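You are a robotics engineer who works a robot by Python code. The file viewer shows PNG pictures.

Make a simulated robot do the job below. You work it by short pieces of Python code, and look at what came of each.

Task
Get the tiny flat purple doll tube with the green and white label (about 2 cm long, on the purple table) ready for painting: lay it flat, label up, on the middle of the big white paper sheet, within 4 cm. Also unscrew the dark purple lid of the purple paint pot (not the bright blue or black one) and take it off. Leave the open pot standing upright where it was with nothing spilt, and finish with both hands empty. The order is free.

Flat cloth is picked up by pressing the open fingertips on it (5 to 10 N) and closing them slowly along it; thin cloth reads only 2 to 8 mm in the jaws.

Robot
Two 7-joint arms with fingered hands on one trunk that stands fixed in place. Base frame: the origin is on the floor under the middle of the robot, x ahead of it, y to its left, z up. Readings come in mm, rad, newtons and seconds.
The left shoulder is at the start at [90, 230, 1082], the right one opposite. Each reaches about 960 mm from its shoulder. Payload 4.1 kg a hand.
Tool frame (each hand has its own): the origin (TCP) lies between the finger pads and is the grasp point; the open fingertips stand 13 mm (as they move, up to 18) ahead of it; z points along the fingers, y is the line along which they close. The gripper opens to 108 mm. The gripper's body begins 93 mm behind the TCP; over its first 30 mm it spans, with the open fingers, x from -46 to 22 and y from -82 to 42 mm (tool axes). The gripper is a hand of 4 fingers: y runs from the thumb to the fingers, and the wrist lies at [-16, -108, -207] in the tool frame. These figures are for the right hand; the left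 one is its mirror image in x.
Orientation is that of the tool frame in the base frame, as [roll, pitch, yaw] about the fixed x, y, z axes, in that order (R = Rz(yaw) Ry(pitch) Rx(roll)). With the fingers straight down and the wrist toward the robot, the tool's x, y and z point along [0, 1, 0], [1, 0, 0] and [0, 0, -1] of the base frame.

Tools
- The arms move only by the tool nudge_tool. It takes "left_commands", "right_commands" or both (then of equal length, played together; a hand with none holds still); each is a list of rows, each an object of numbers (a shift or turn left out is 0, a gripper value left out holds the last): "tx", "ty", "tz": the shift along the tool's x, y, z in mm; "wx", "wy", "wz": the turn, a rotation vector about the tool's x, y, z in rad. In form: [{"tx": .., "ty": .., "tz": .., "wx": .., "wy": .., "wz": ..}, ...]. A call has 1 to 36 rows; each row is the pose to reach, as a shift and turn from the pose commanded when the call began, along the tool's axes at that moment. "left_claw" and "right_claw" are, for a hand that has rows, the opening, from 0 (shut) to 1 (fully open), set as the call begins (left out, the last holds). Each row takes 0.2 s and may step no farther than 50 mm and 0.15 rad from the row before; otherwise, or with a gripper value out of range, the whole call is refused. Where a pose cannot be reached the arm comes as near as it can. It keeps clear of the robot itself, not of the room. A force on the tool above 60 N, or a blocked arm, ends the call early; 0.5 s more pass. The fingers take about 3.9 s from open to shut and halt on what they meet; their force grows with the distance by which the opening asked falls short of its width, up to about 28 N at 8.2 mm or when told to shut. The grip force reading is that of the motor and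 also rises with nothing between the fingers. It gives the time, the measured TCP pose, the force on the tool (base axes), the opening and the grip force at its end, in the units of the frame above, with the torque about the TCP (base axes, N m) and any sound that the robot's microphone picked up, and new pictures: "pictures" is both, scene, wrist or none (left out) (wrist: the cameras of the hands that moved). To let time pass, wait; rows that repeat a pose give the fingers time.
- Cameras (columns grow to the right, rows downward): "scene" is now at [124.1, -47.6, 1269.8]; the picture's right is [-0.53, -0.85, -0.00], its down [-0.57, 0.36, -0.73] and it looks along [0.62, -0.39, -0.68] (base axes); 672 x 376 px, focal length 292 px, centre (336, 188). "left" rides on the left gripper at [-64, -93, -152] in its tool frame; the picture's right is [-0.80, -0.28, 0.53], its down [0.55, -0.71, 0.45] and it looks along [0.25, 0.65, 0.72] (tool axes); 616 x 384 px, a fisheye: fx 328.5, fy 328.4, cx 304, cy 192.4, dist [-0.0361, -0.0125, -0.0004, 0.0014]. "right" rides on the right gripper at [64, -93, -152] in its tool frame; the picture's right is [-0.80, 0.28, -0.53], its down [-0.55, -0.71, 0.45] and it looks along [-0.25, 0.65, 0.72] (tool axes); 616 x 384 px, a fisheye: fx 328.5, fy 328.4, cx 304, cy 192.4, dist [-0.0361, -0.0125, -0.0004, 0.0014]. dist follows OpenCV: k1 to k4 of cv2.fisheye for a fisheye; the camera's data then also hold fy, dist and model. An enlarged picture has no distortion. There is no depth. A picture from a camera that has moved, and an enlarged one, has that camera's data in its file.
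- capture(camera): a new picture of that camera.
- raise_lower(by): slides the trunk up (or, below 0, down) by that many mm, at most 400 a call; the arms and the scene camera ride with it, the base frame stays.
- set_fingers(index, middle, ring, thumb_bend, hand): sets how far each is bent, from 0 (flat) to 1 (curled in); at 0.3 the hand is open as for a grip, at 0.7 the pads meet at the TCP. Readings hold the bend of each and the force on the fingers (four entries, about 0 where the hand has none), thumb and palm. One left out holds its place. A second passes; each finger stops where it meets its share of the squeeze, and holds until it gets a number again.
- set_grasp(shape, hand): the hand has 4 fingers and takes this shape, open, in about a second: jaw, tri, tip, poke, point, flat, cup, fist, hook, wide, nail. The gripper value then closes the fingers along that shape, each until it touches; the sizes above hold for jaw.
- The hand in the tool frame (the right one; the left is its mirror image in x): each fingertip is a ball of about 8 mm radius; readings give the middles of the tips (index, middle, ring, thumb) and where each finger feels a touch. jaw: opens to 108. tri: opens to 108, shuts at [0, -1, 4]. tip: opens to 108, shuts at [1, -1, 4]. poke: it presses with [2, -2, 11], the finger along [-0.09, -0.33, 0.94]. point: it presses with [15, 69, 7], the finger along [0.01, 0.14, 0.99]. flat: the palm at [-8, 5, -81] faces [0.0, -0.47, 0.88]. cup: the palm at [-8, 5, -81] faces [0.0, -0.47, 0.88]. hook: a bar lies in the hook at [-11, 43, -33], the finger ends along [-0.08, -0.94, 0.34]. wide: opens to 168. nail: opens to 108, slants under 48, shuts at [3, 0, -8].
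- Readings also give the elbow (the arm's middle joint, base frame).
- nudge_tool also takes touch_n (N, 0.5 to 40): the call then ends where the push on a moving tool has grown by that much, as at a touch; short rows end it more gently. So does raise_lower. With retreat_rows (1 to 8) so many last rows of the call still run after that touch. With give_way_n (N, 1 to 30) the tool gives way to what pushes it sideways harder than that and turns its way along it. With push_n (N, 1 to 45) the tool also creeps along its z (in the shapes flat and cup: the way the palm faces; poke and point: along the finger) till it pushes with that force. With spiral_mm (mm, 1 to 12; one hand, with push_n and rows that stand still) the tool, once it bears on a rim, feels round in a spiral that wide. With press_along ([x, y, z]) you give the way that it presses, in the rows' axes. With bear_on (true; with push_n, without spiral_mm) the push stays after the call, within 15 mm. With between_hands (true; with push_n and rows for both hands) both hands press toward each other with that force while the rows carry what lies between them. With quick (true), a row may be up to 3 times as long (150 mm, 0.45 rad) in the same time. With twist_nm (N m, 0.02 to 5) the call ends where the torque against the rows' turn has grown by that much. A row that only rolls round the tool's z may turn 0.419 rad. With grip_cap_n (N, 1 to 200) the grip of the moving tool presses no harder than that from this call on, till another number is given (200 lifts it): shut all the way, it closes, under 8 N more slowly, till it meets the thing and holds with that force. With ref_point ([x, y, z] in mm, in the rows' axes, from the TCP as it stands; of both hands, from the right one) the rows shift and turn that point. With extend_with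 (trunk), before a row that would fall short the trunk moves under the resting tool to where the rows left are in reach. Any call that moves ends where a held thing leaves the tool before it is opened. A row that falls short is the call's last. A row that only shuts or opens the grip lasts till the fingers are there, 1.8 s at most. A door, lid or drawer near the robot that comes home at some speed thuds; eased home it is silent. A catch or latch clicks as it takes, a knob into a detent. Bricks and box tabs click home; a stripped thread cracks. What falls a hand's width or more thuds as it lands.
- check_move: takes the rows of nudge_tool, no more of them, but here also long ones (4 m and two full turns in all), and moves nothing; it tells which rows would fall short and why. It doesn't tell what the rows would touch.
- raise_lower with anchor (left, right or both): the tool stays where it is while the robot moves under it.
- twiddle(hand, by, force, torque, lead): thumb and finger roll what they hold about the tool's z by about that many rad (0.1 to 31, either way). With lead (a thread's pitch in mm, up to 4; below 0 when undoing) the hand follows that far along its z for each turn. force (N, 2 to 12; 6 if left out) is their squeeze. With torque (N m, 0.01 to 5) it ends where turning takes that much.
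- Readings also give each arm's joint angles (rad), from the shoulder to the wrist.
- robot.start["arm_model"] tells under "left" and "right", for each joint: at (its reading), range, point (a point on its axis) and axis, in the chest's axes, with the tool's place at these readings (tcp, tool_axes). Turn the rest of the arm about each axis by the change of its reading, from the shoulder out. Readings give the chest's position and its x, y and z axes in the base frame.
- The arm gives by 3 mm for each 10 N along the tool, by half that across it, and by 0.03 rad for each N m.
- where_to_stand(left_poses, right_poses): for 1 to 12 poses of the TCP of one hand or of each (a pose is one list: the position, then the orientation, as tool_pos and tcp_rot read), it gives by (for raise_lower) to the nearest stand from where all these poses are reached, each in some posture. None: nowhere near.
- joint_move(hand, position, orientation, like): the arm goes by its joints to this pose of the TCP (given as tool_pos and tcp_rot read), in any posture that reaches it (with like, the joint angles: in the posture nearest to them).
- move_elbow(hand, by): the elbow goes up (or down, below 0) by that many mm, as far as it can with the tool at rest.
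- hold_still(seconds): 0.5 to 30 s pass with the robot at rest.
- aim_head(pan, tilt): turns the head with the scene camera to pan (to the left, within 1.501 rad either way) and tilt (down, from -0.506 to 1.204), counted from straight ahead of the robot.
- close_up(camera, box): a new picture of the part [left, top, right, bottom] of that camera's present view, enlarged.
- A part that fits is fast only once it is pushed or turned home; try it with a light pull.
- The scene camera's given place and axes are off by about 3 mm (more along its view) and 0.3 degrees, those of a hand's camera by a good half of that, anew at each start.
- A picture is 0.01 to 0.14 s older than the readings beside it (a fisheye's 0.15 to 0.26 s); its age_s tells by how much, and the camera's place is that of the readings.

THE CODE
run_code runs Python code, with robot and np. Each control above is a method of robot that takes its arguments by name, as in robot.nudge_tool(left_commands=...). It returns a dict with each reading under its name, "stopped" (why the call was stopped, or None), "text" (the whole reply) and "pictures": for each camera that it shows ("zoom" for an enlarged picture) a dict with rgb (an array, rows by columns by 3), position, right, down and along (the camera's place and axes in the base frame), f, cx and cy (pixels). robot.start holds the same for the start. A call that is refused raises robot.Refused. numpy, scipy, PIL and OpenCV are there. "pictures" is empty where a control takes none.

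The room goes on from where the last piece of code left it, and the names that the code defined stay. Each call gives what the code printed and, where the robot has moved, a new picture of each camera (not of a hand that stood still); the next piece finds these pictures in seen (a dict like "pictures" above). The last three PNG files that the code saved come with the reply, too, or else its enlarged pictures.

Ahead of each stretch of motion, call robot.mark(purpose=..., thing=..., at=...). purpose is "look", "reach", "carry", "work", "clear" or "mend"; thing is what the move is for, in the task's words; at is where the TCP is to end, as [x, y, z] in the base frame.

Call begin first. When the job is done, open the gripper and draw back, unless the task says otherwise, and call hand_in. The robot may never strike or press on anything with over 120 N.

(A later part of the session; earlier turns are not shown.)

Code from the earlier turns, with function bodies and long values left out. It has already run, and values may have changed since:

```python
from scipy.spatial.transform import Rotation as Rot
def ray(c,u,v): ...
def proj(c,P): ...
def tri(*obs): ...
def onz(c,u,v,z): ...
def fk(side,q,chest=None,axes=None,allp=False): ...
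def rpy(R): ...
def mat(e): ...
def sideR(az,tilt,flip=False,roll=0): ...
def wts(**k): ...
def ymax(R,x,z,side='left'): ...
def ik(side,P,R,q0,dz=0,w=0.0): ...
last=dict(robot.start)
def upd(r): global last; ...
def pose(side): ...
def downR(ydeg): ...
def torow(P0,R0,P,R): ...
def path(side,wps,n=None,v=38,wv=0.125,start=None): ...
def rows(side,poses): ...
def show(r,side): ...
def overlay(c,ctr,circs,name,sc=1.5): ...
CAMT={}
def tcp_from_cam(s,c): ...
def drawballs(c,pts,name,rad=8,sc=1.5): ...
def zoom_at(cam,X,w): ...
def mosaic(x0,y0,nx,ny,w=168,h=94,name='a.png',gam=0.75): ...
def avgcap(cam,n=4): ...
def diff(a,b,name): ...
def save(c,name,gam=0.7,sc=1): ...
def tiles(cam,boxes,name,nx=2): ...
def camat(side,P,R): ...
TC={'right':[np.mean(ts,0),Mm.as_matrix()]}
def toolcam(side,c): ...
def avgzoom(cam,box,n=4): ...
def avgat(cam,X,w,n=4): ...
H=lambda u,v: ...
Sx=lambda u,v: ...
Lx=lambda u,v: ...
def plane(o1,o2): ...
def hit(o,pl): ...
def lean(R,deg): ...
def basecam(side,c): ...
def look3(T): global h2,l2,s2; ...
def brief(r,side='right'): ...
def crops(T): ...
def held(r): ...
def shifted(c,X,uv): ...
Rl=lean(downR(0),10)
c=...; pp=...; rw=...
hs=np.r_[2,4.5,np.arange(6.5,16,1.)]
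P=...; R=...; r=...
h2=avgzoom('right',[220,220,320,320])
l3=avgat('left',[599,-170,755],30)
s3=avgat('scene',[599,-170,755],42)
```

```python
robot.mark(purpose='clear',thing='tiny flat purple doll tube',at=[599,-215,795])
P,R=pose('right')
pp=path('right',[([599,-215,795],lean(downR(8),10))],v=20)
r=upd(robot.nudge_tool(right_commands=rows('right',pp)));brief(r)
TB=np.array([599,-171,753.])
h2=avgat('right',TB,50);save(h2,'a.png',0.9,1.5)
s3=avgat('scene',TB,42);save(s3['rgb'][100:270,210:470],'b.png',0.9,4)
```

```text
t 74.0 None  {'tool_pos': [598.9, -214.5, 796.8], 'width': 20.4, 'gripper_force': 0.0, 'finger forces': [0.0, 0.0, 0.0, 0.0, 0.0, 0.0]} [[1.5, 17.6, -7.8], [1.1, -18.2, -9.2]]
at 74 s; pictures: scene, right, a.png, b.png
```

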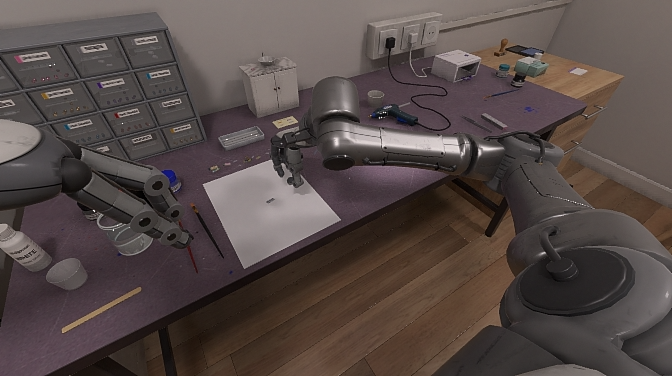

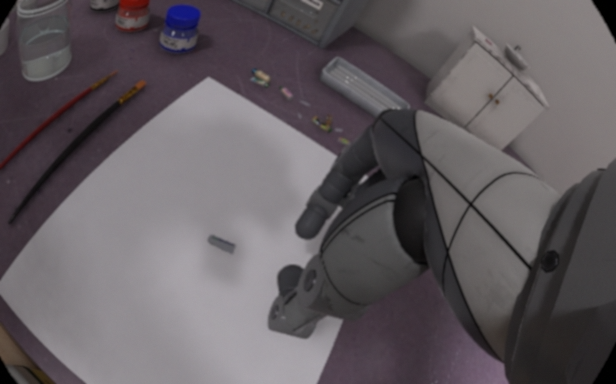

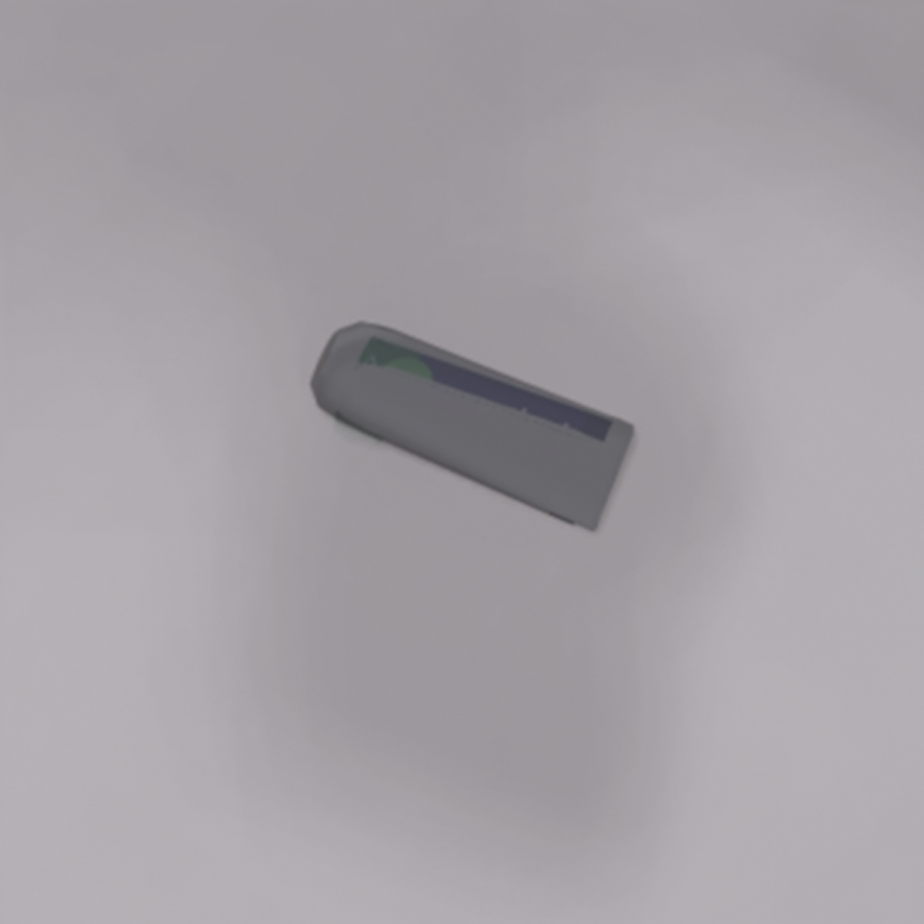

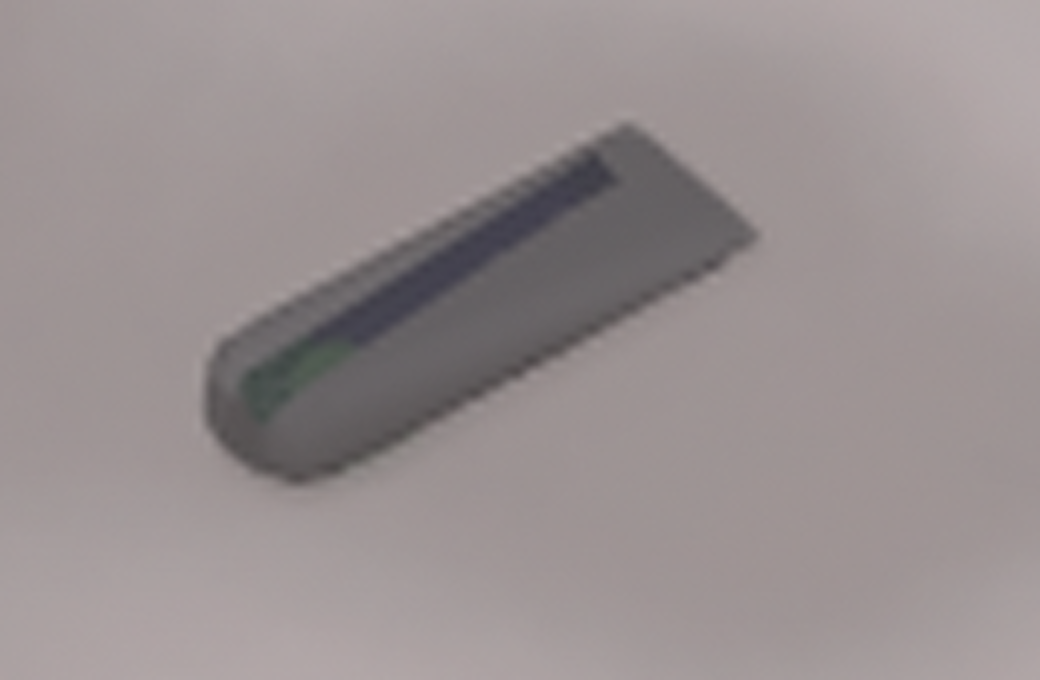

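```python
hb=basecam('right',h2);zp=750
a_,b_,hd=onz(hb,634/1.5,427/1.5,zp+.7),onz(hb,594/1.5,529/1.5,zp+.3),onz(hb,322/1.5,360/1.5,zp+2.1)
cr=(a_+b_)/2;ax=hd-cr;ax[2]=0;print(cr,hd,np.linalg.norm(ax));ax/=np.linalg.norm(ax);a=np.degrees(np.arctan2(ax[1],ax[0]));print(a)
print('scene',onz(s3,210+693/4,100+178/4,750.5),onz(s3,210+222/4,100+420/4,752))
robot.mark(purpose='mend',thing='tiny flat purple doll tube',at=[599,-167,752])
r=upd(robot.set_grasp(shape='nail',hand='left'));print(r['left_fingertips'],r['left_bend'])
r=upd(robot.set_grasp(shape='tri',hand='right'));print(r['right_fingertips'],r['right_bend'])
def potR(al,th): return lean(downR(al-90),90-th)
POT=np.array([538,-577,750.])
for al in (45,60,75,90):
    Rq=potR(al,35);G=POT+[0,0,17.5]-Rq@[0,0,8]
    print(al,'wrist',G+Rq@[-16,-108,-207],robot.check_move(right_commands=rows('right',[([560,-450,880],lean(downR(0),30)),(G-Rq[:,2]*45+[0,0,30],Rq),(G,Rq),(G+[-10,280,10],Rq)]))['text'].split('\n')[0])
```

```text
[ 604.74 -181.22  750.5 ] [ 599.78 -162.11  752.1 ] 19.746865443651426
104.54455023908535
scene [ 609.06 -180.53  750.5 ] [ 605.09 -160.98  752.  ]
[[0.0, 61.2, 3.3], [10.7, -4.0, -45.0], [26.9, -8.3, -57.2], [6.4, -61.3, 2.1]] [0.31, 0.9, 0.93, 0.31]
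[[8.2, 59.6, 4.1], [-9.8, 54.8, 4.4], [-26.4, -8.2, -60.9], [-6.8, -58.9, 2.5]] [0.32, 0.35, 0.95, 0.31]
45 wrist [ 330.61 -631.66  877.71] every row is in reach
60 wrist [ 351.82 -683.47  877.71] every row is in reach
75 wrist [ 385.72 -728.03  877.71] every row is in reach
90 wrist [ 430.   -762.29  877.71] every row is in reach
at 76 s; pictures: scene, right, left
```

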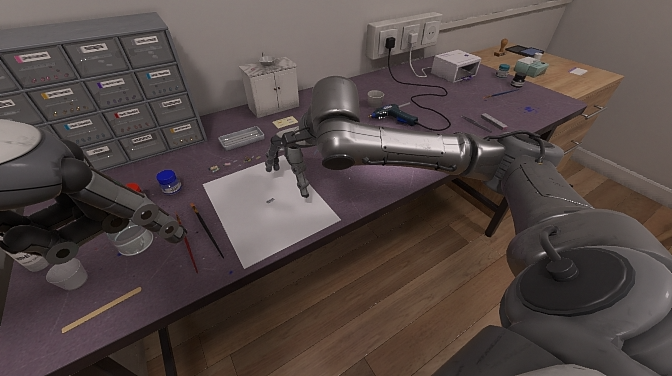

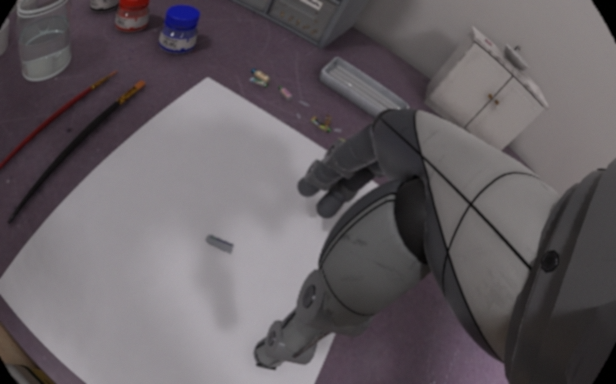

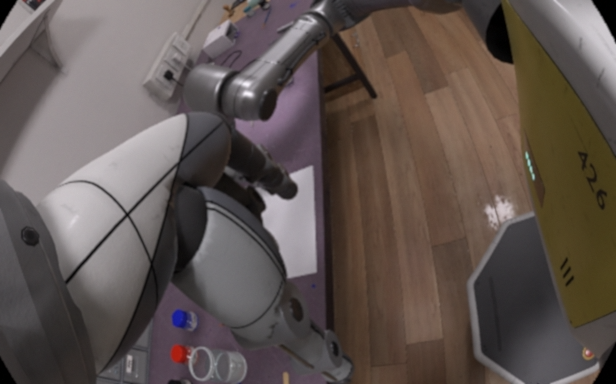

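```python
W=np.array([530,-310,750.])
for al in (45,60,75,90):
  for rel in (180,150,120):
    Rq=potR(al,35);G=W+[0,0,17.5]-Rq@[0,0,8]
    ph=al-rel
    wr=[(G+[0,-50,60],Rq),(G,Rq),(G,Rq),(G,Rq)]
    wl=[([450,-50,1000],downR(-70)),(W+[0,60,200],downR(ph)),(W+[0,0,120],downR(ph)),(W+[0,0,47],downR(ph))]
    t=robot.check_move(right_commands=rows('right',wr),left_commands=rows('left',wl))['text']
    print(al,ph,[l[:170] for l in t.split('\n') if 'fingertips' not in l])
```

```text
45 -135 ['left hand would fall short: row 2, 3, 4 (row 2: joint 7 at its end (1 is at the shoulder); short by 196.0 mm and 1.012 rad; no clear posture reaches the last pose from he']
45 -105 ['left hand would fall short: row 2, 3, 4 (row 2: joint 7 at its end (1 is at the shoulder); short by 175.0 mm and 0.489 rad; the last pose is in reach with the trunk moved']
45 -75 ['left hand would fall short: row 2, 3, 4 (row 2: joint 7 at its end (1 is at the shoulder); short by 56.0 mm and 0.035 rad; the last pose is in reach with the trunk moved ']
60 -120 ['left hand would fall short: row 2, 3, 4 (row 2: joint 7 at its end (1 is at the shoulder); short by 189.0 mm and 0.75 rad; the last pose is in reach with the trunk moved ']
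60 -90 ['left hand would fall short: row 2, 3, 4 (row 2: joint 7 at its end (1 is at the shoulder); short by 149.0 mm and 0.244 rad; the last pose is in reach with the trunk moved']
60 -60 ['every row is in reach']
75 -105 ['left hand would fall short: row 2, 3, 4 (row 2: joint 7 at its end (1 is at the shoulder); short by 178.0 mm and 0.489 rad; the last pose is in reach with the trunk moved']
75 -75 ['left hand would fall short: row 2, 3, 4 (row 2: joint 7 at its end (1 is at the shoulder); short by 56.0 mm and 0.035 rad; the last pose is in reach with the trunk moved ']
75 -45 ['every row is in reach']
90 -90 ['left hand would fall short: row 2, 3, 4 (row 2: joint 7 at its end (1 is at the shoulder); short by 144.0 mm and 0.244 rad; the last pose is in reach with the trunk moved']
90 -60 ['every row is in reach']
90 -30 ['every row is in reach']
at 78 s; pictures: scene
```

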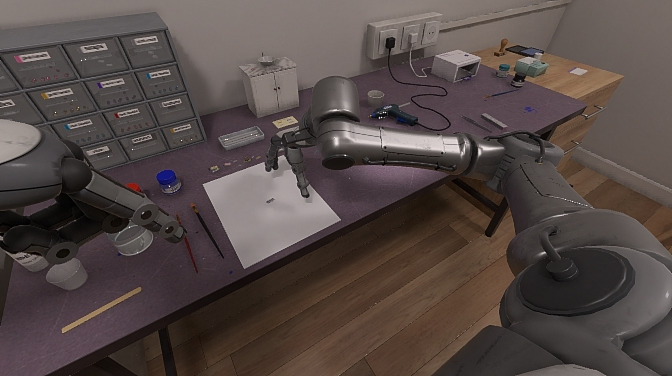

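```python
Rq=potR(85,35);G=POT+[0,0,17.5]-Rq@[0,0,8]
Rk=lean(downR(20),-30)
pin=cr+ax*12.5+[2,0,0];pin[2]=750.5
TL=pin-Rk@[2.4,0,0]
pr_=path('right',[([565,-380,865],lean(downR(3),28)),([535,-570,860],lean(downR(-3),48)),(G-Rq[:,2]*55+[0,0,15],Rq)],n=20)
pl_=path('left',[([540,-115,890],lean(downR(0),-20)),(TL+[0,0,30],Rk)],n=20)
rr,rl=rows('right',pr_+pr_[-1:]),rows('left',pl_+pl_[-1:])
c=robot.check_move(right_commands=rr,left_commands=rl)['text'];print(c)
if 'every row' in c:
    r=upd(robot.nudge_tool(right_commands=rr,left_commands=rl,left_claw=16/108,right_claw=70/108));show(r,'right');show(r,'left')
    hl=avgzoom('left',[268,200,368,300]);save(hl,'a.png',0.8,1.5)
    s3=avgat('scene',TB+[0,0,15],50);save(s3,'b.png',0.8,1.5)
    h3=avgat('right',TB+[0,0,25],40);save(h3,'c.png',0.8,1.5)
```

```text
every row is in reach
left fingertips at the last pose, as now bent (base frame): [[663.0, -153.0, 779.0], [590.0, -142.0, 821.0], [579.0, -125.0, 820.0], [546.0, -188.0, 776.0]]
right fingertips at the last pose, as now bent (base frame): [[597.0, -626.0, 823.0], [596.0, -636.0, 808.0], [521.0, -693.0, 830.0], [473.0, -626.0, 810.0]]
t 85.5 stopped None
  right_tool_pos [534.3, -630.7, 817.2]
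  right_tcp_rot [3.136, -0.96, 1.49]
  right_contact_force [0.9, 0.0, 0.1]
  right_torque [0.03, 0.06, 0.0]
  right_width 69.1
  right_gripper_force 0.2
  right_shape tri
  right_bend [0.44, 0.44, 0.95, 0.45]
  right_finger forces [0.1, 0.0, 0.0, 0.1, 0.1, 0.0]
  right_fingertips [[8.7, 42.4, 4.1], [-8.8, 43.0, 4.2], [-26.4, -8.2, -60.9], [-4.2, -42.5, 2.4]]
  right_joint angles [0.091, 1.293, 0.26, 1.22, 2.176, -1.295, 0.002]
  right_elbow [119.6, -608.7, 922.1]
  left joints allow a turn about the tool's z of [3.491, -5.061]
  right joints allow a turn about the tool's z of [2.094, -0.698]
  chest position [3.3, -3.2, 1013.0]
t 85.5 stopped None
  left_tool_pos [604.3, -171.6, 780.2]
  left_tcp_rot [3.14, 0.517, 1.919]
  left_contact_force [-0.3, 0.9, 0.7]
  left_torque [0.02, 0.0, -0.02]
  left_width 14.7
  left_gripper_force 0.1
  left_shape nail
  left_bend [0.71, 0.93, 0.95, 0.3]
  left_finger forces [0.1, 0.0, 0.1, 0.1, 0.0, 0.0]
  left_fingertips [[-1.9, 15.5, -6.5], [8.8, -3.7, -50.7], [27.6, -7.6, -59.9], [-0.3, -16.4, -9.1]]
  left_joint angles [1.51, 0.363, -1.312, 1.653, -2.416, 1.377, -0.939]
  left_elbow [474.7, 227.5, 1018.4]
  left joints allow a turn about the tool's z of [3.491, -5.061]
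  right joints allow a turn about the tool's z of [2.094, -0.698]
  chest position [3.3, -3.2, 1013.0]
at 86 s; pictures: scene, right, left, a.png, b.png, c.png
```

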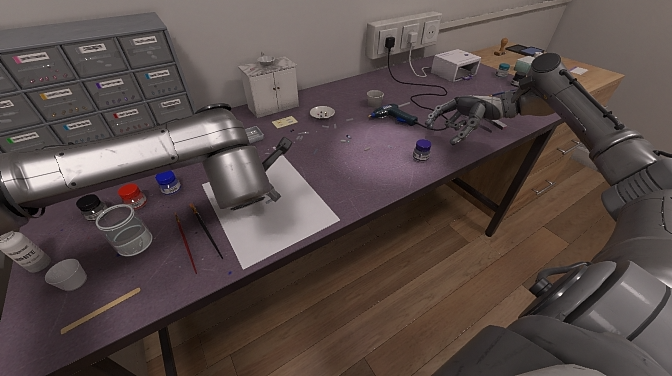

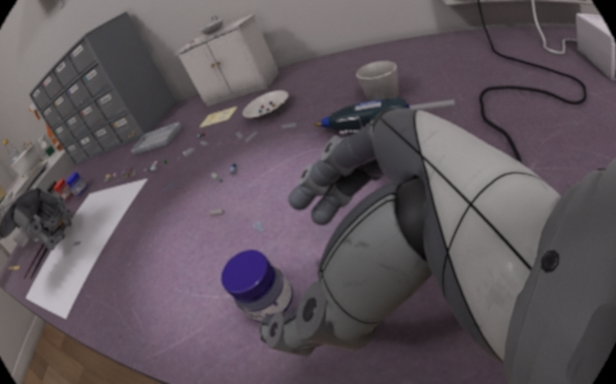

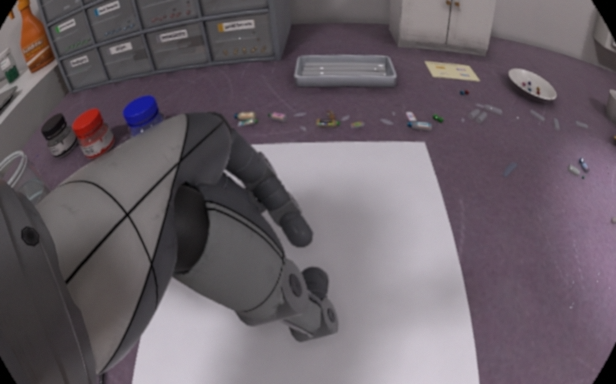

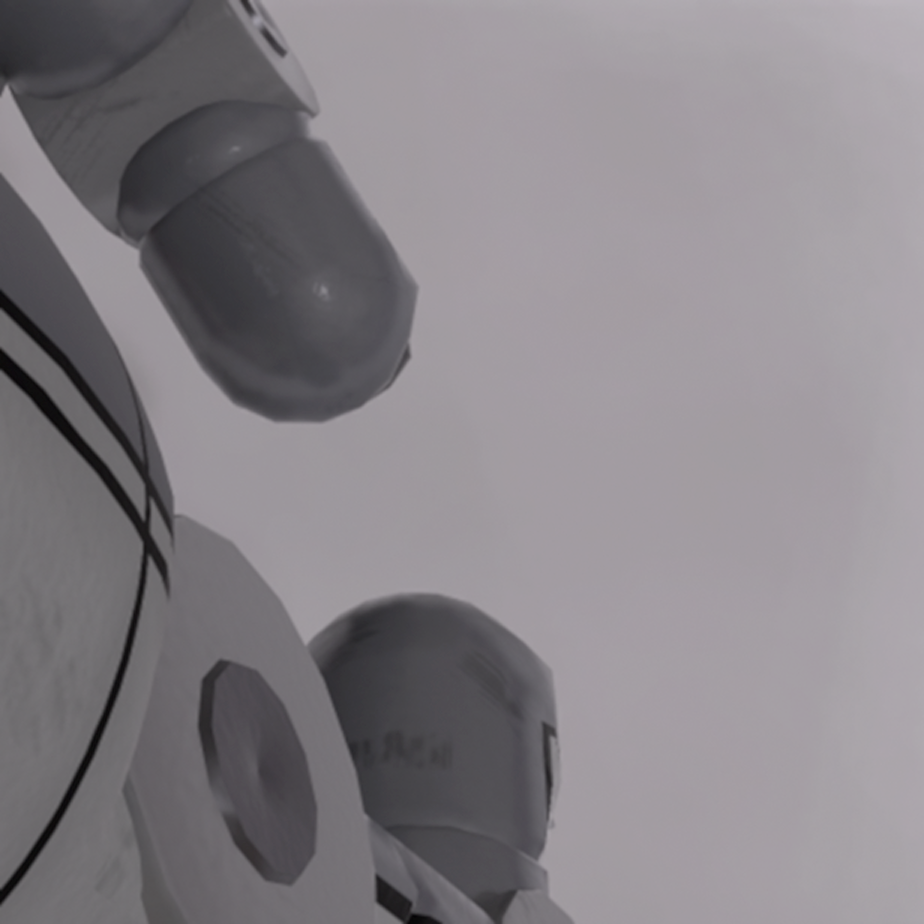

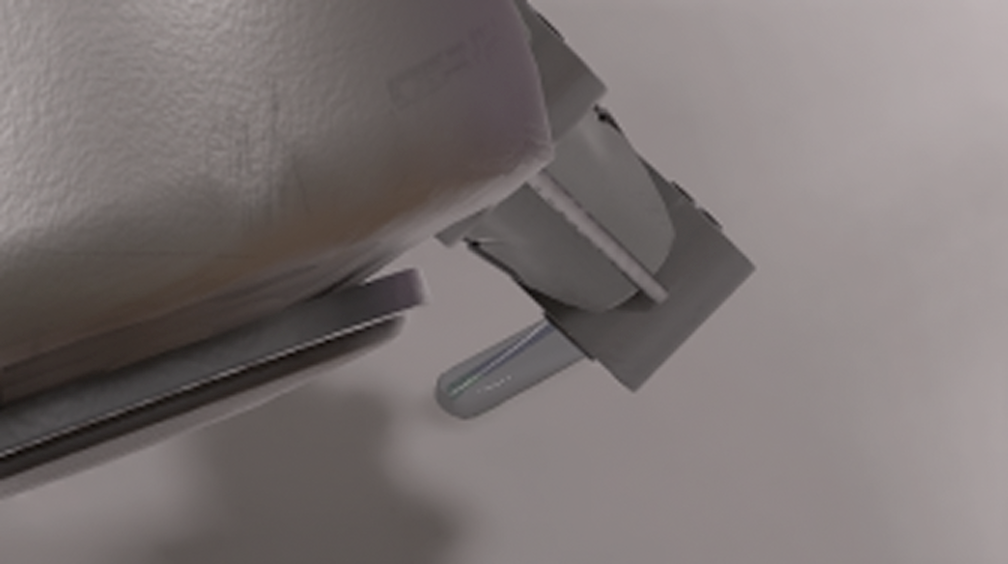

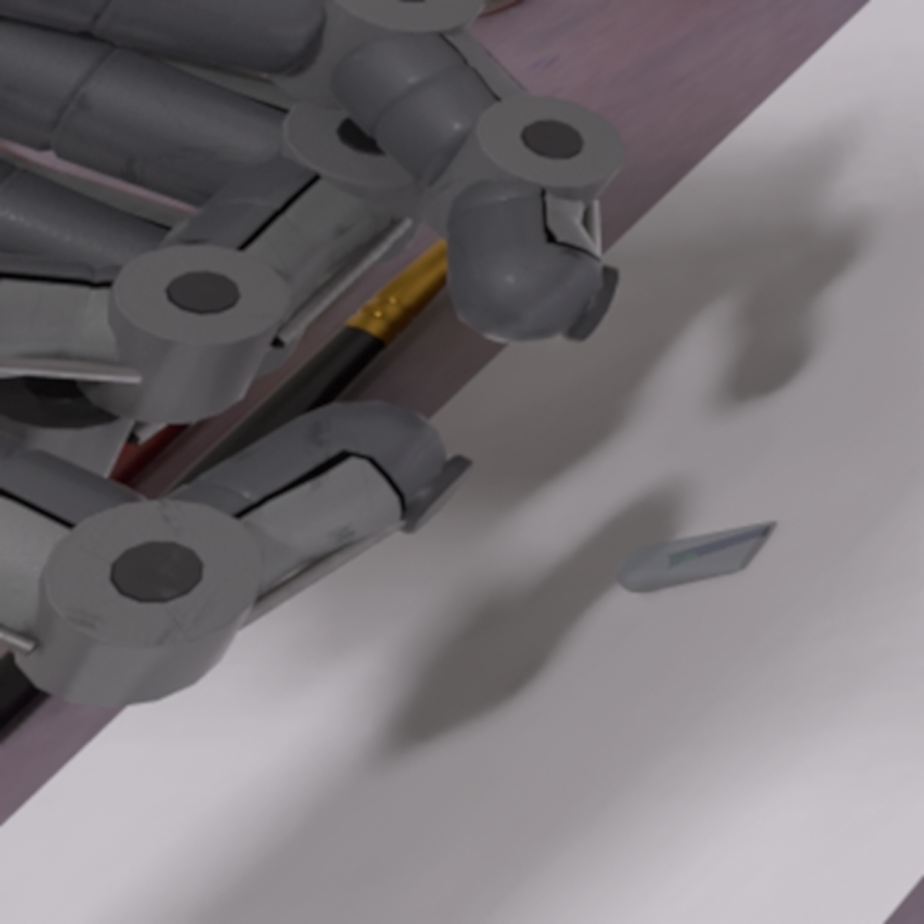

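```python
P,R=pose('left')
tipsL=np.array(last['left_fingertips'])[[0,3]]
tsL=[CAMT['left'][0],R.T@(hl['position']-P)];MsL=[CAMT['left'][1],R.T@np.c_[hl['right'],hl['down'],hl['along']]]
TC['left']=[np.mean(tsL,0),Rot.from_matrix(MsL).mean().as_matrix()]
tc=toolcam('left',hl)
e=np.array([np.array(uv)/1.5-proj(tc,t) for t,uv in zip(tipsL,[(303,305),(420,730)])]);print(tsL,e)
em=(e*np.array([[190],[172]])/hl['f']).mean(0);print(em)
TC['left'][0]=TC['left'][0]-em[0]*TC['left'][1][:,0]-em[1]*TC['left'][1][:,1]
d=TL+[0,0,7.5]-P;print(d)
r=upd(robot.nudge_tool(left_commands=rows('left',[(P+d*k,R) for k in (0.2,0.5,0.8,1,1)])));brief(r,'left')
LB=[268,200,368,300]
def lookL(T):
    global hl,s3,h3
    hl=avgzoom('left',LB);save(hl,'a.png',0.8,1.5)
    s3=avgat('scene',T,50);save(s3,'b.png',0.8,1.5)
    h3=avgat('right',T+[0,0,8],40);save(h3,'c.png',0.8,1.5)
lookL(TB)
```

```text
[array([ -63.93,  -92.52, -152.75]), array([ -63.57,  -92.65, -152.2 ])] [[ 7.59 14.2 ]
 [16.7  15.41]]
[1.13 1.4 ]
[  0.01   0.53 -21.  ]
t 87.0 None  {'tool_pos': [603.6, -171.2, 759.7], 'width': 14.7, 'gripper_force': 0.1, 'finger forces': [0.0, 0.1, 0.0, 0.1, 0.0, 0.0]} [[-1.9, 15.5, -6.5], [-0.3, -16.4, -9.1]]
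at 87 s; pictures: scene, left, a.png, b.png, c.png
```

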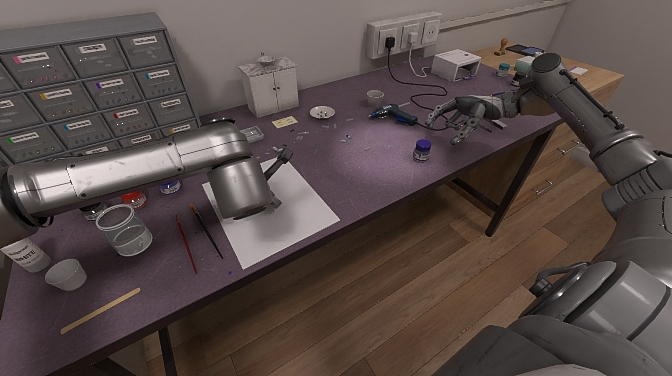

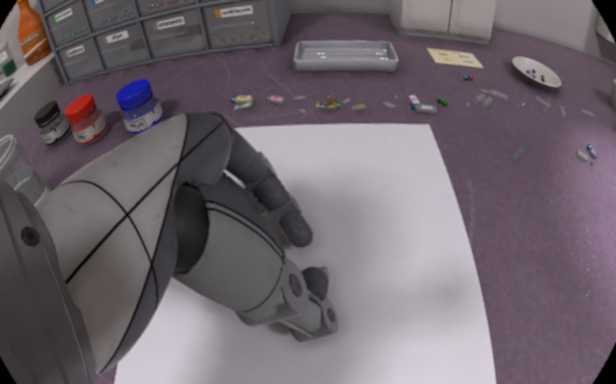

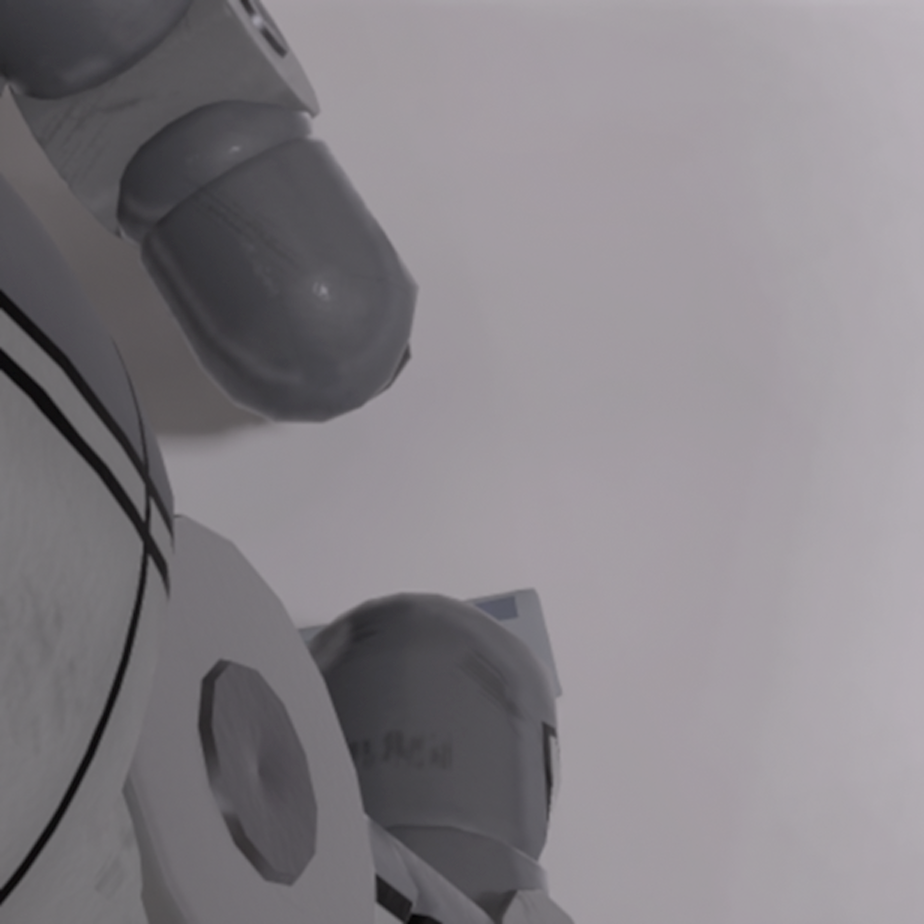

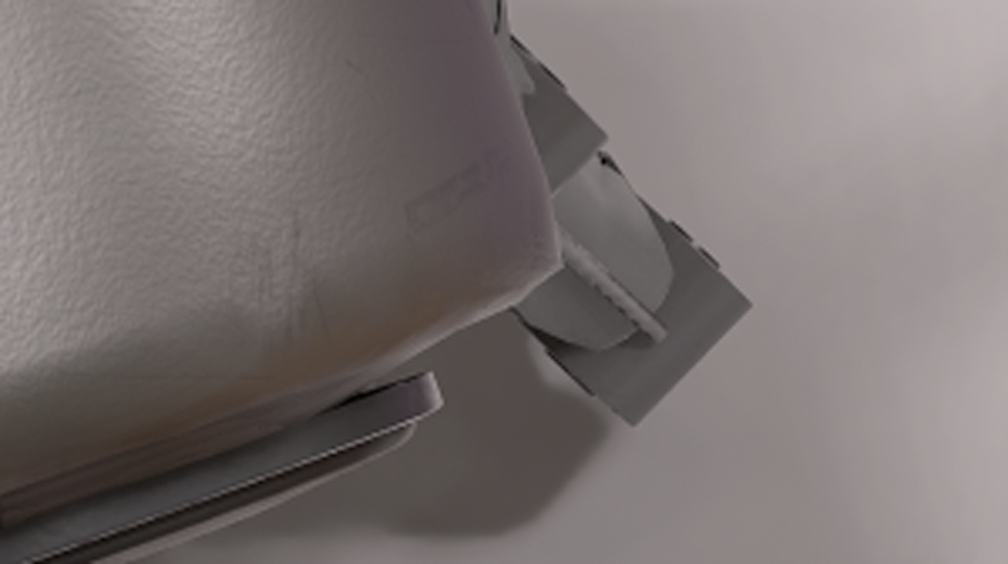

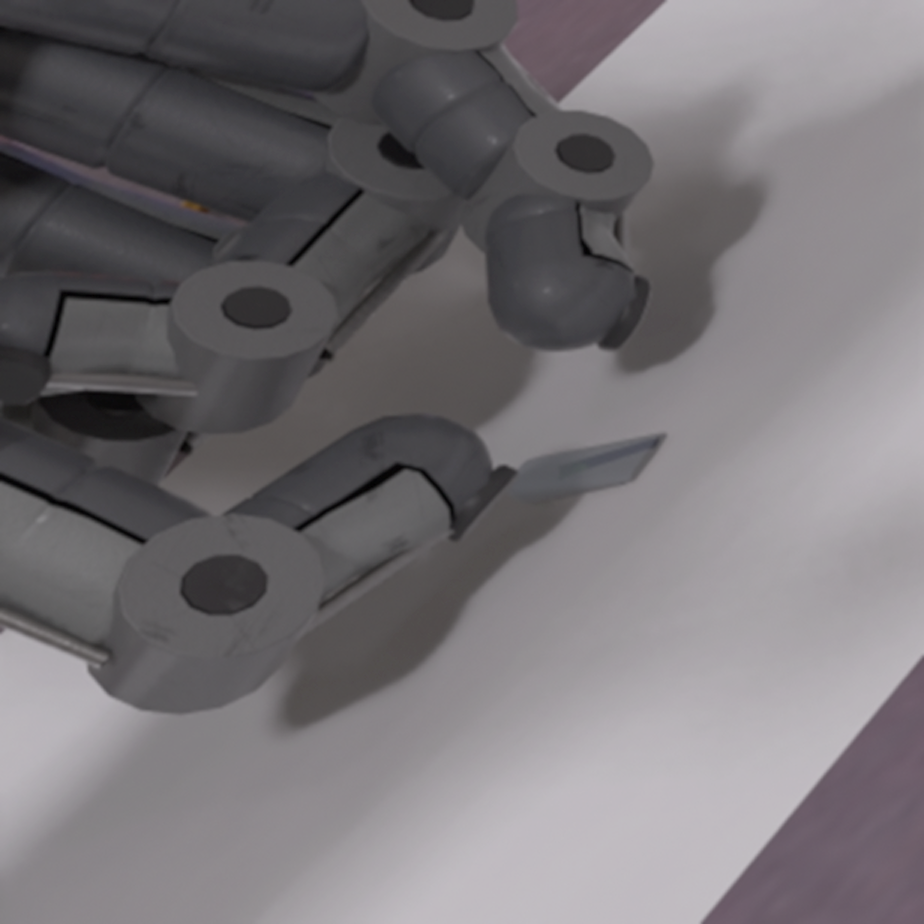

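```python
P,R=pose('left');hb=basecam('left',hl)
tw=np.array(last['left_fingertips'])[[0,3]]@R.T+P
h3c=shifted(h3,tw,np.array([(556,296),(418,474)])/1.5)
A=tri((hb,535/1.5,588/1.5),(h3c,667/1.5,433/1.5));B=tri((hb,562/1.5,694/1.5),(h3c,634/1.5,481/1.5));print(A,B)
crL=(A[0]+B[0])/2
print(onz(hb,535/1.5,588/1.5,751),onz(hb,562/1.5,694/1.5,751))
pin=crL+ax*12.5
d=pin-(P+R@[2.4,0,0]);print(d);dz=-d[2];d[2]=0
if np.linalg.norm(d)<4:
    ps_=[(P+d*0.6-[0,0,1.5],R),(P+d-[0,0,3.5],R)]+[(P+d-[0,0,h],R) for h in np.arange(5,15,1.)]
    r=upd(robot.nudge_tool(left_commands=rows('left',ps_),touch_n=2.0));brief(r,'left')
def lookL(T):
    global hl,h3
    hl=avgzoom('left',LB);save(hl,'a.png',0.8,1.5)
    h3=avgat('right',T+[0,0,8],40);save(h3,'c.png',0.8,1.5)
lookL(TB)
```

```text
(array([ 605.36, -179.45,  750.96]), array([0.04, 0.04])) (array([ 598.  , -181.32,  750.51]), array([0.04, 0.04]))
[ 605.38 -179.45  751.  ] [ 597.71 -181.32  751.  ]
[-4.35  0.96 -7.78]
at 87 s; pictures: a.png, c.png
```

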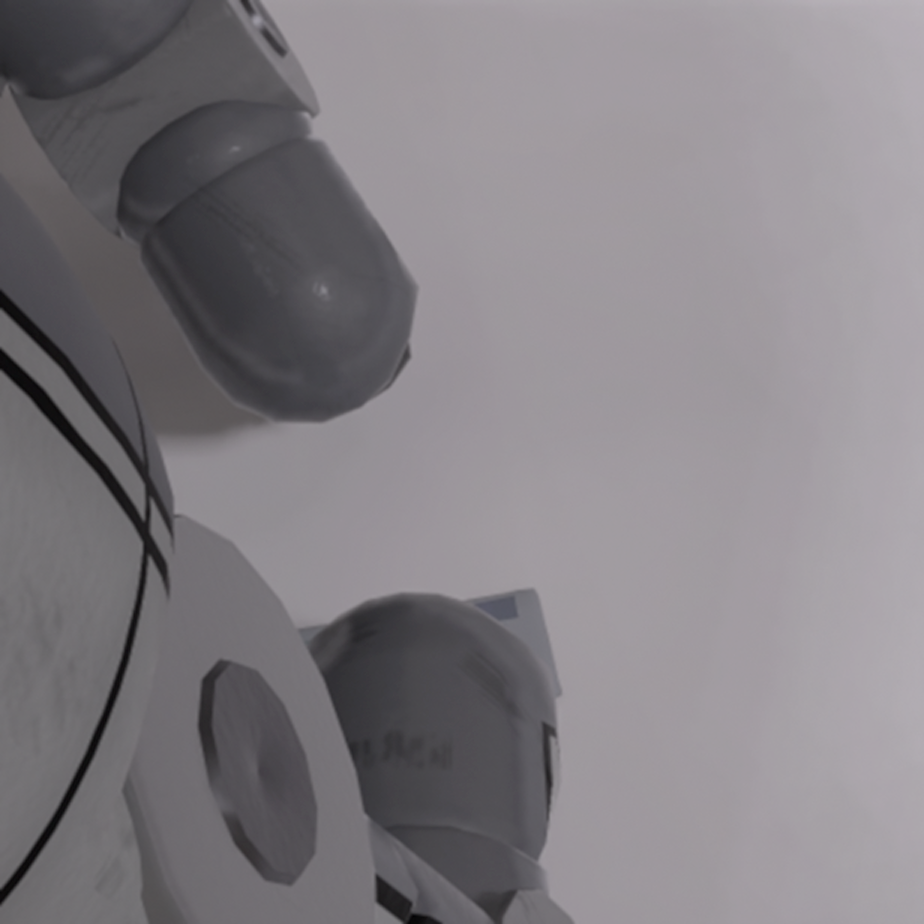

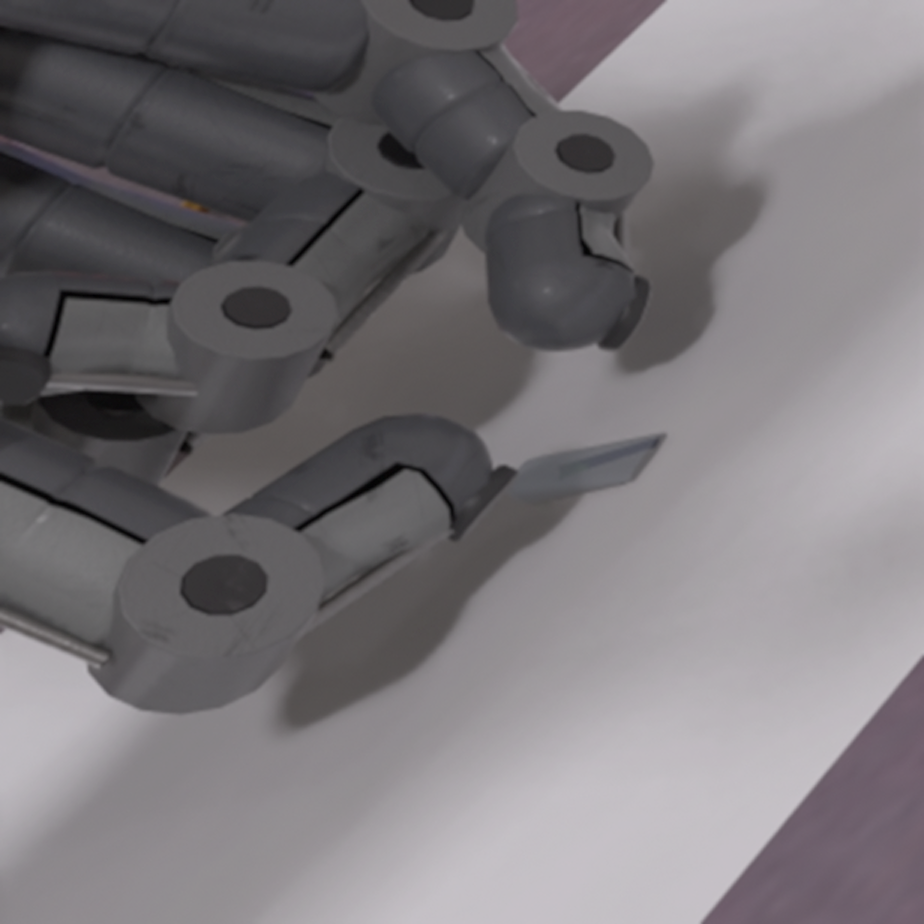

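```python
d=pin-(P+R@[2.4,-0.5,0]);d[2]=0
ps_=[(P+d*0.5-[0,0,1],R),(P+d-[0,0,2.5],R)]+[(P+d-[0,0,h],R) for h in np.arange(4,15,1.)]
r=upd(robot.nudge_tool(left_commands=rows('left',ps_),touch_n=2.0));brief(r,'left')
lookL(TB)
```

```text
t 89.5 stopped in row 10 (left hand): the force on the tool changed by as much as was asked; the commanded pose now lies on the row's line, as far along as the tool got  {'tool_pos': [602.0, -170.9, 751.4], 'width': 16.5, 'gripper_force': 0.1, 'finger forces': [0.6, 0.0, 0.1, 0.0, 0.0, 0.1], 'touch': [[2.3, 11.8, -0.3], None, None, None]} [[-1.8, 15.1, -7.1], [-1.1, -16.8, -9.6]]
at 90 s; pictures: scene, left, a.png, c.png
```

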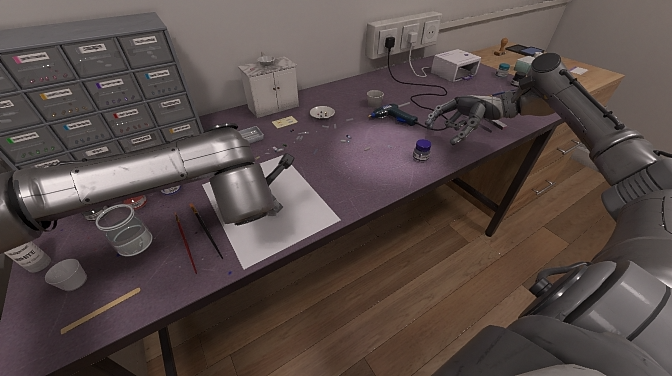

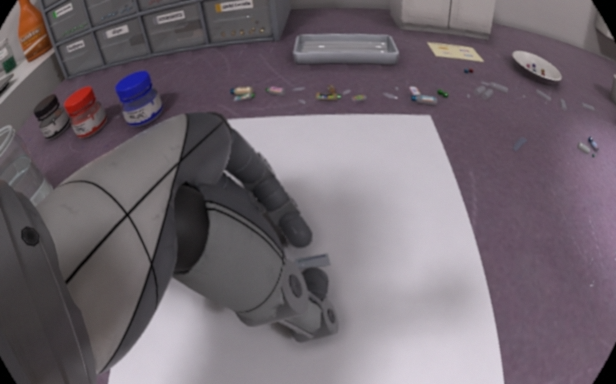

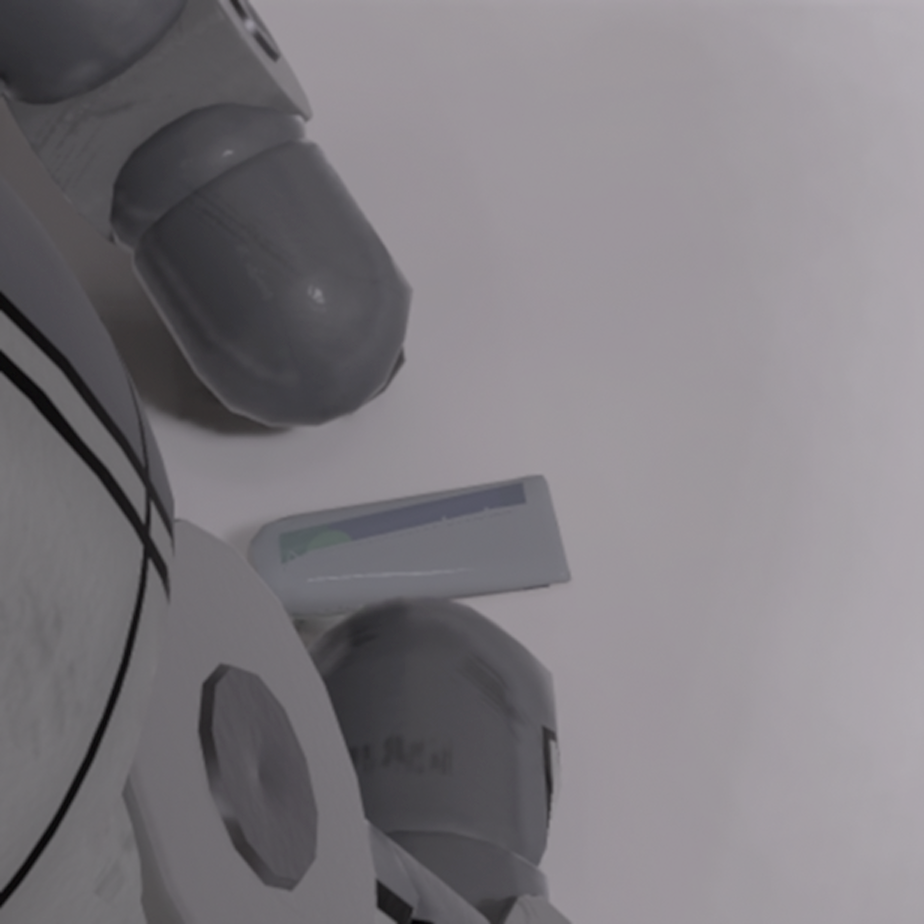

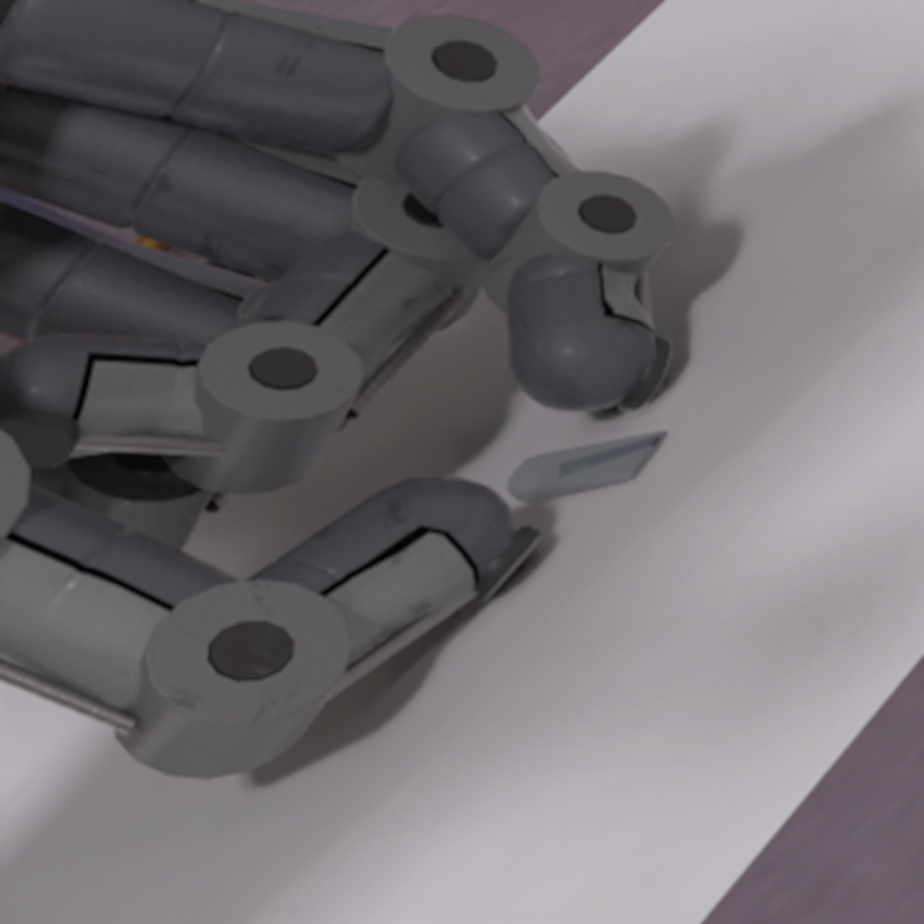

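```python
r=upd(robot.nudge_tool(left_commands=[{'tz':0}]*3,push_n=2.5));brief(r,'left')
r=upd(robot.nudge_tool(left_commands=[{'tz':0}]*6,push_n=2.5,grip_cap_n=2.3,left_claw=0));brief(r,'left')
lookL(TB);ima=np.hstack([hl['rgb'],h3['rgb']])
if r['left_finger forces'][4]>0.6:
    P,R=pose('left');Ppick=P.copy()
    r=upd(robot.nudge_tool(left_commands=rows('left',[(P+[0,0,h],R) for h in (1.5,4,7,10)])));brief(r,'left')
hl=avgzoom('left',LB);h3=avgat('right',TB+[0,0,8],40)
import os
for f in ('a.png','c.png'): os.remove(f)
save(np.vstack([ima,np.hstack([hl['rgb'],h3['rgb']])]),'b.png',0.8)
```

```text
t 90.6 None  {'tool_pos': [602.2, -170.9, 751.0], 'mean force': [0.02, 0.3, 1.81], 'width': 17.4, 'gripper_force': 0.0, 'finger forces': [1.0, 0.0, 0.0, 0.0, 0.4, 0.2], 'touch': [[3.6, 11.7, 0.1], None, None, [3.7, -10.8, -1.2]]} [[-2.6, 16.1, -7.9], [-1.1, -16.8, -9.6]]
t 92.8 None  {'tool_pos': [601.7, -170.6, 751.5], 'mean force': [0.72, -0.3, 3.71], 'width': 0.2, 'gripper_force': 2.1, 'finger forces': [5.4, 0.1, 0.1, 0.0, 3.9, 0.0], 'touch': [[1.2, 4.0, 0.4], None, None, [-0.1, -2.3, -0.2]]} [[-2.9, 7.7, -6.2], [-1.9, -8.4, -8.2]]
t 94.0 None  {'tool_pos': [601.1, -169.3, 760.5], 'width': 0.2, 'gripper_force': 2.3, 'finger forces': [2.8, 0.1, 0.1, 0.0, 2.6, 0.1], 'touch': [[-0.1, 4.4, -0.6], None, None, [-0.5, -2.0, -0.6]]} [[-2.9, 8.3, -6.5], [-1.9, -8.4, -8.2]]
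at 94 s; pictures: scene, left, b.png
```

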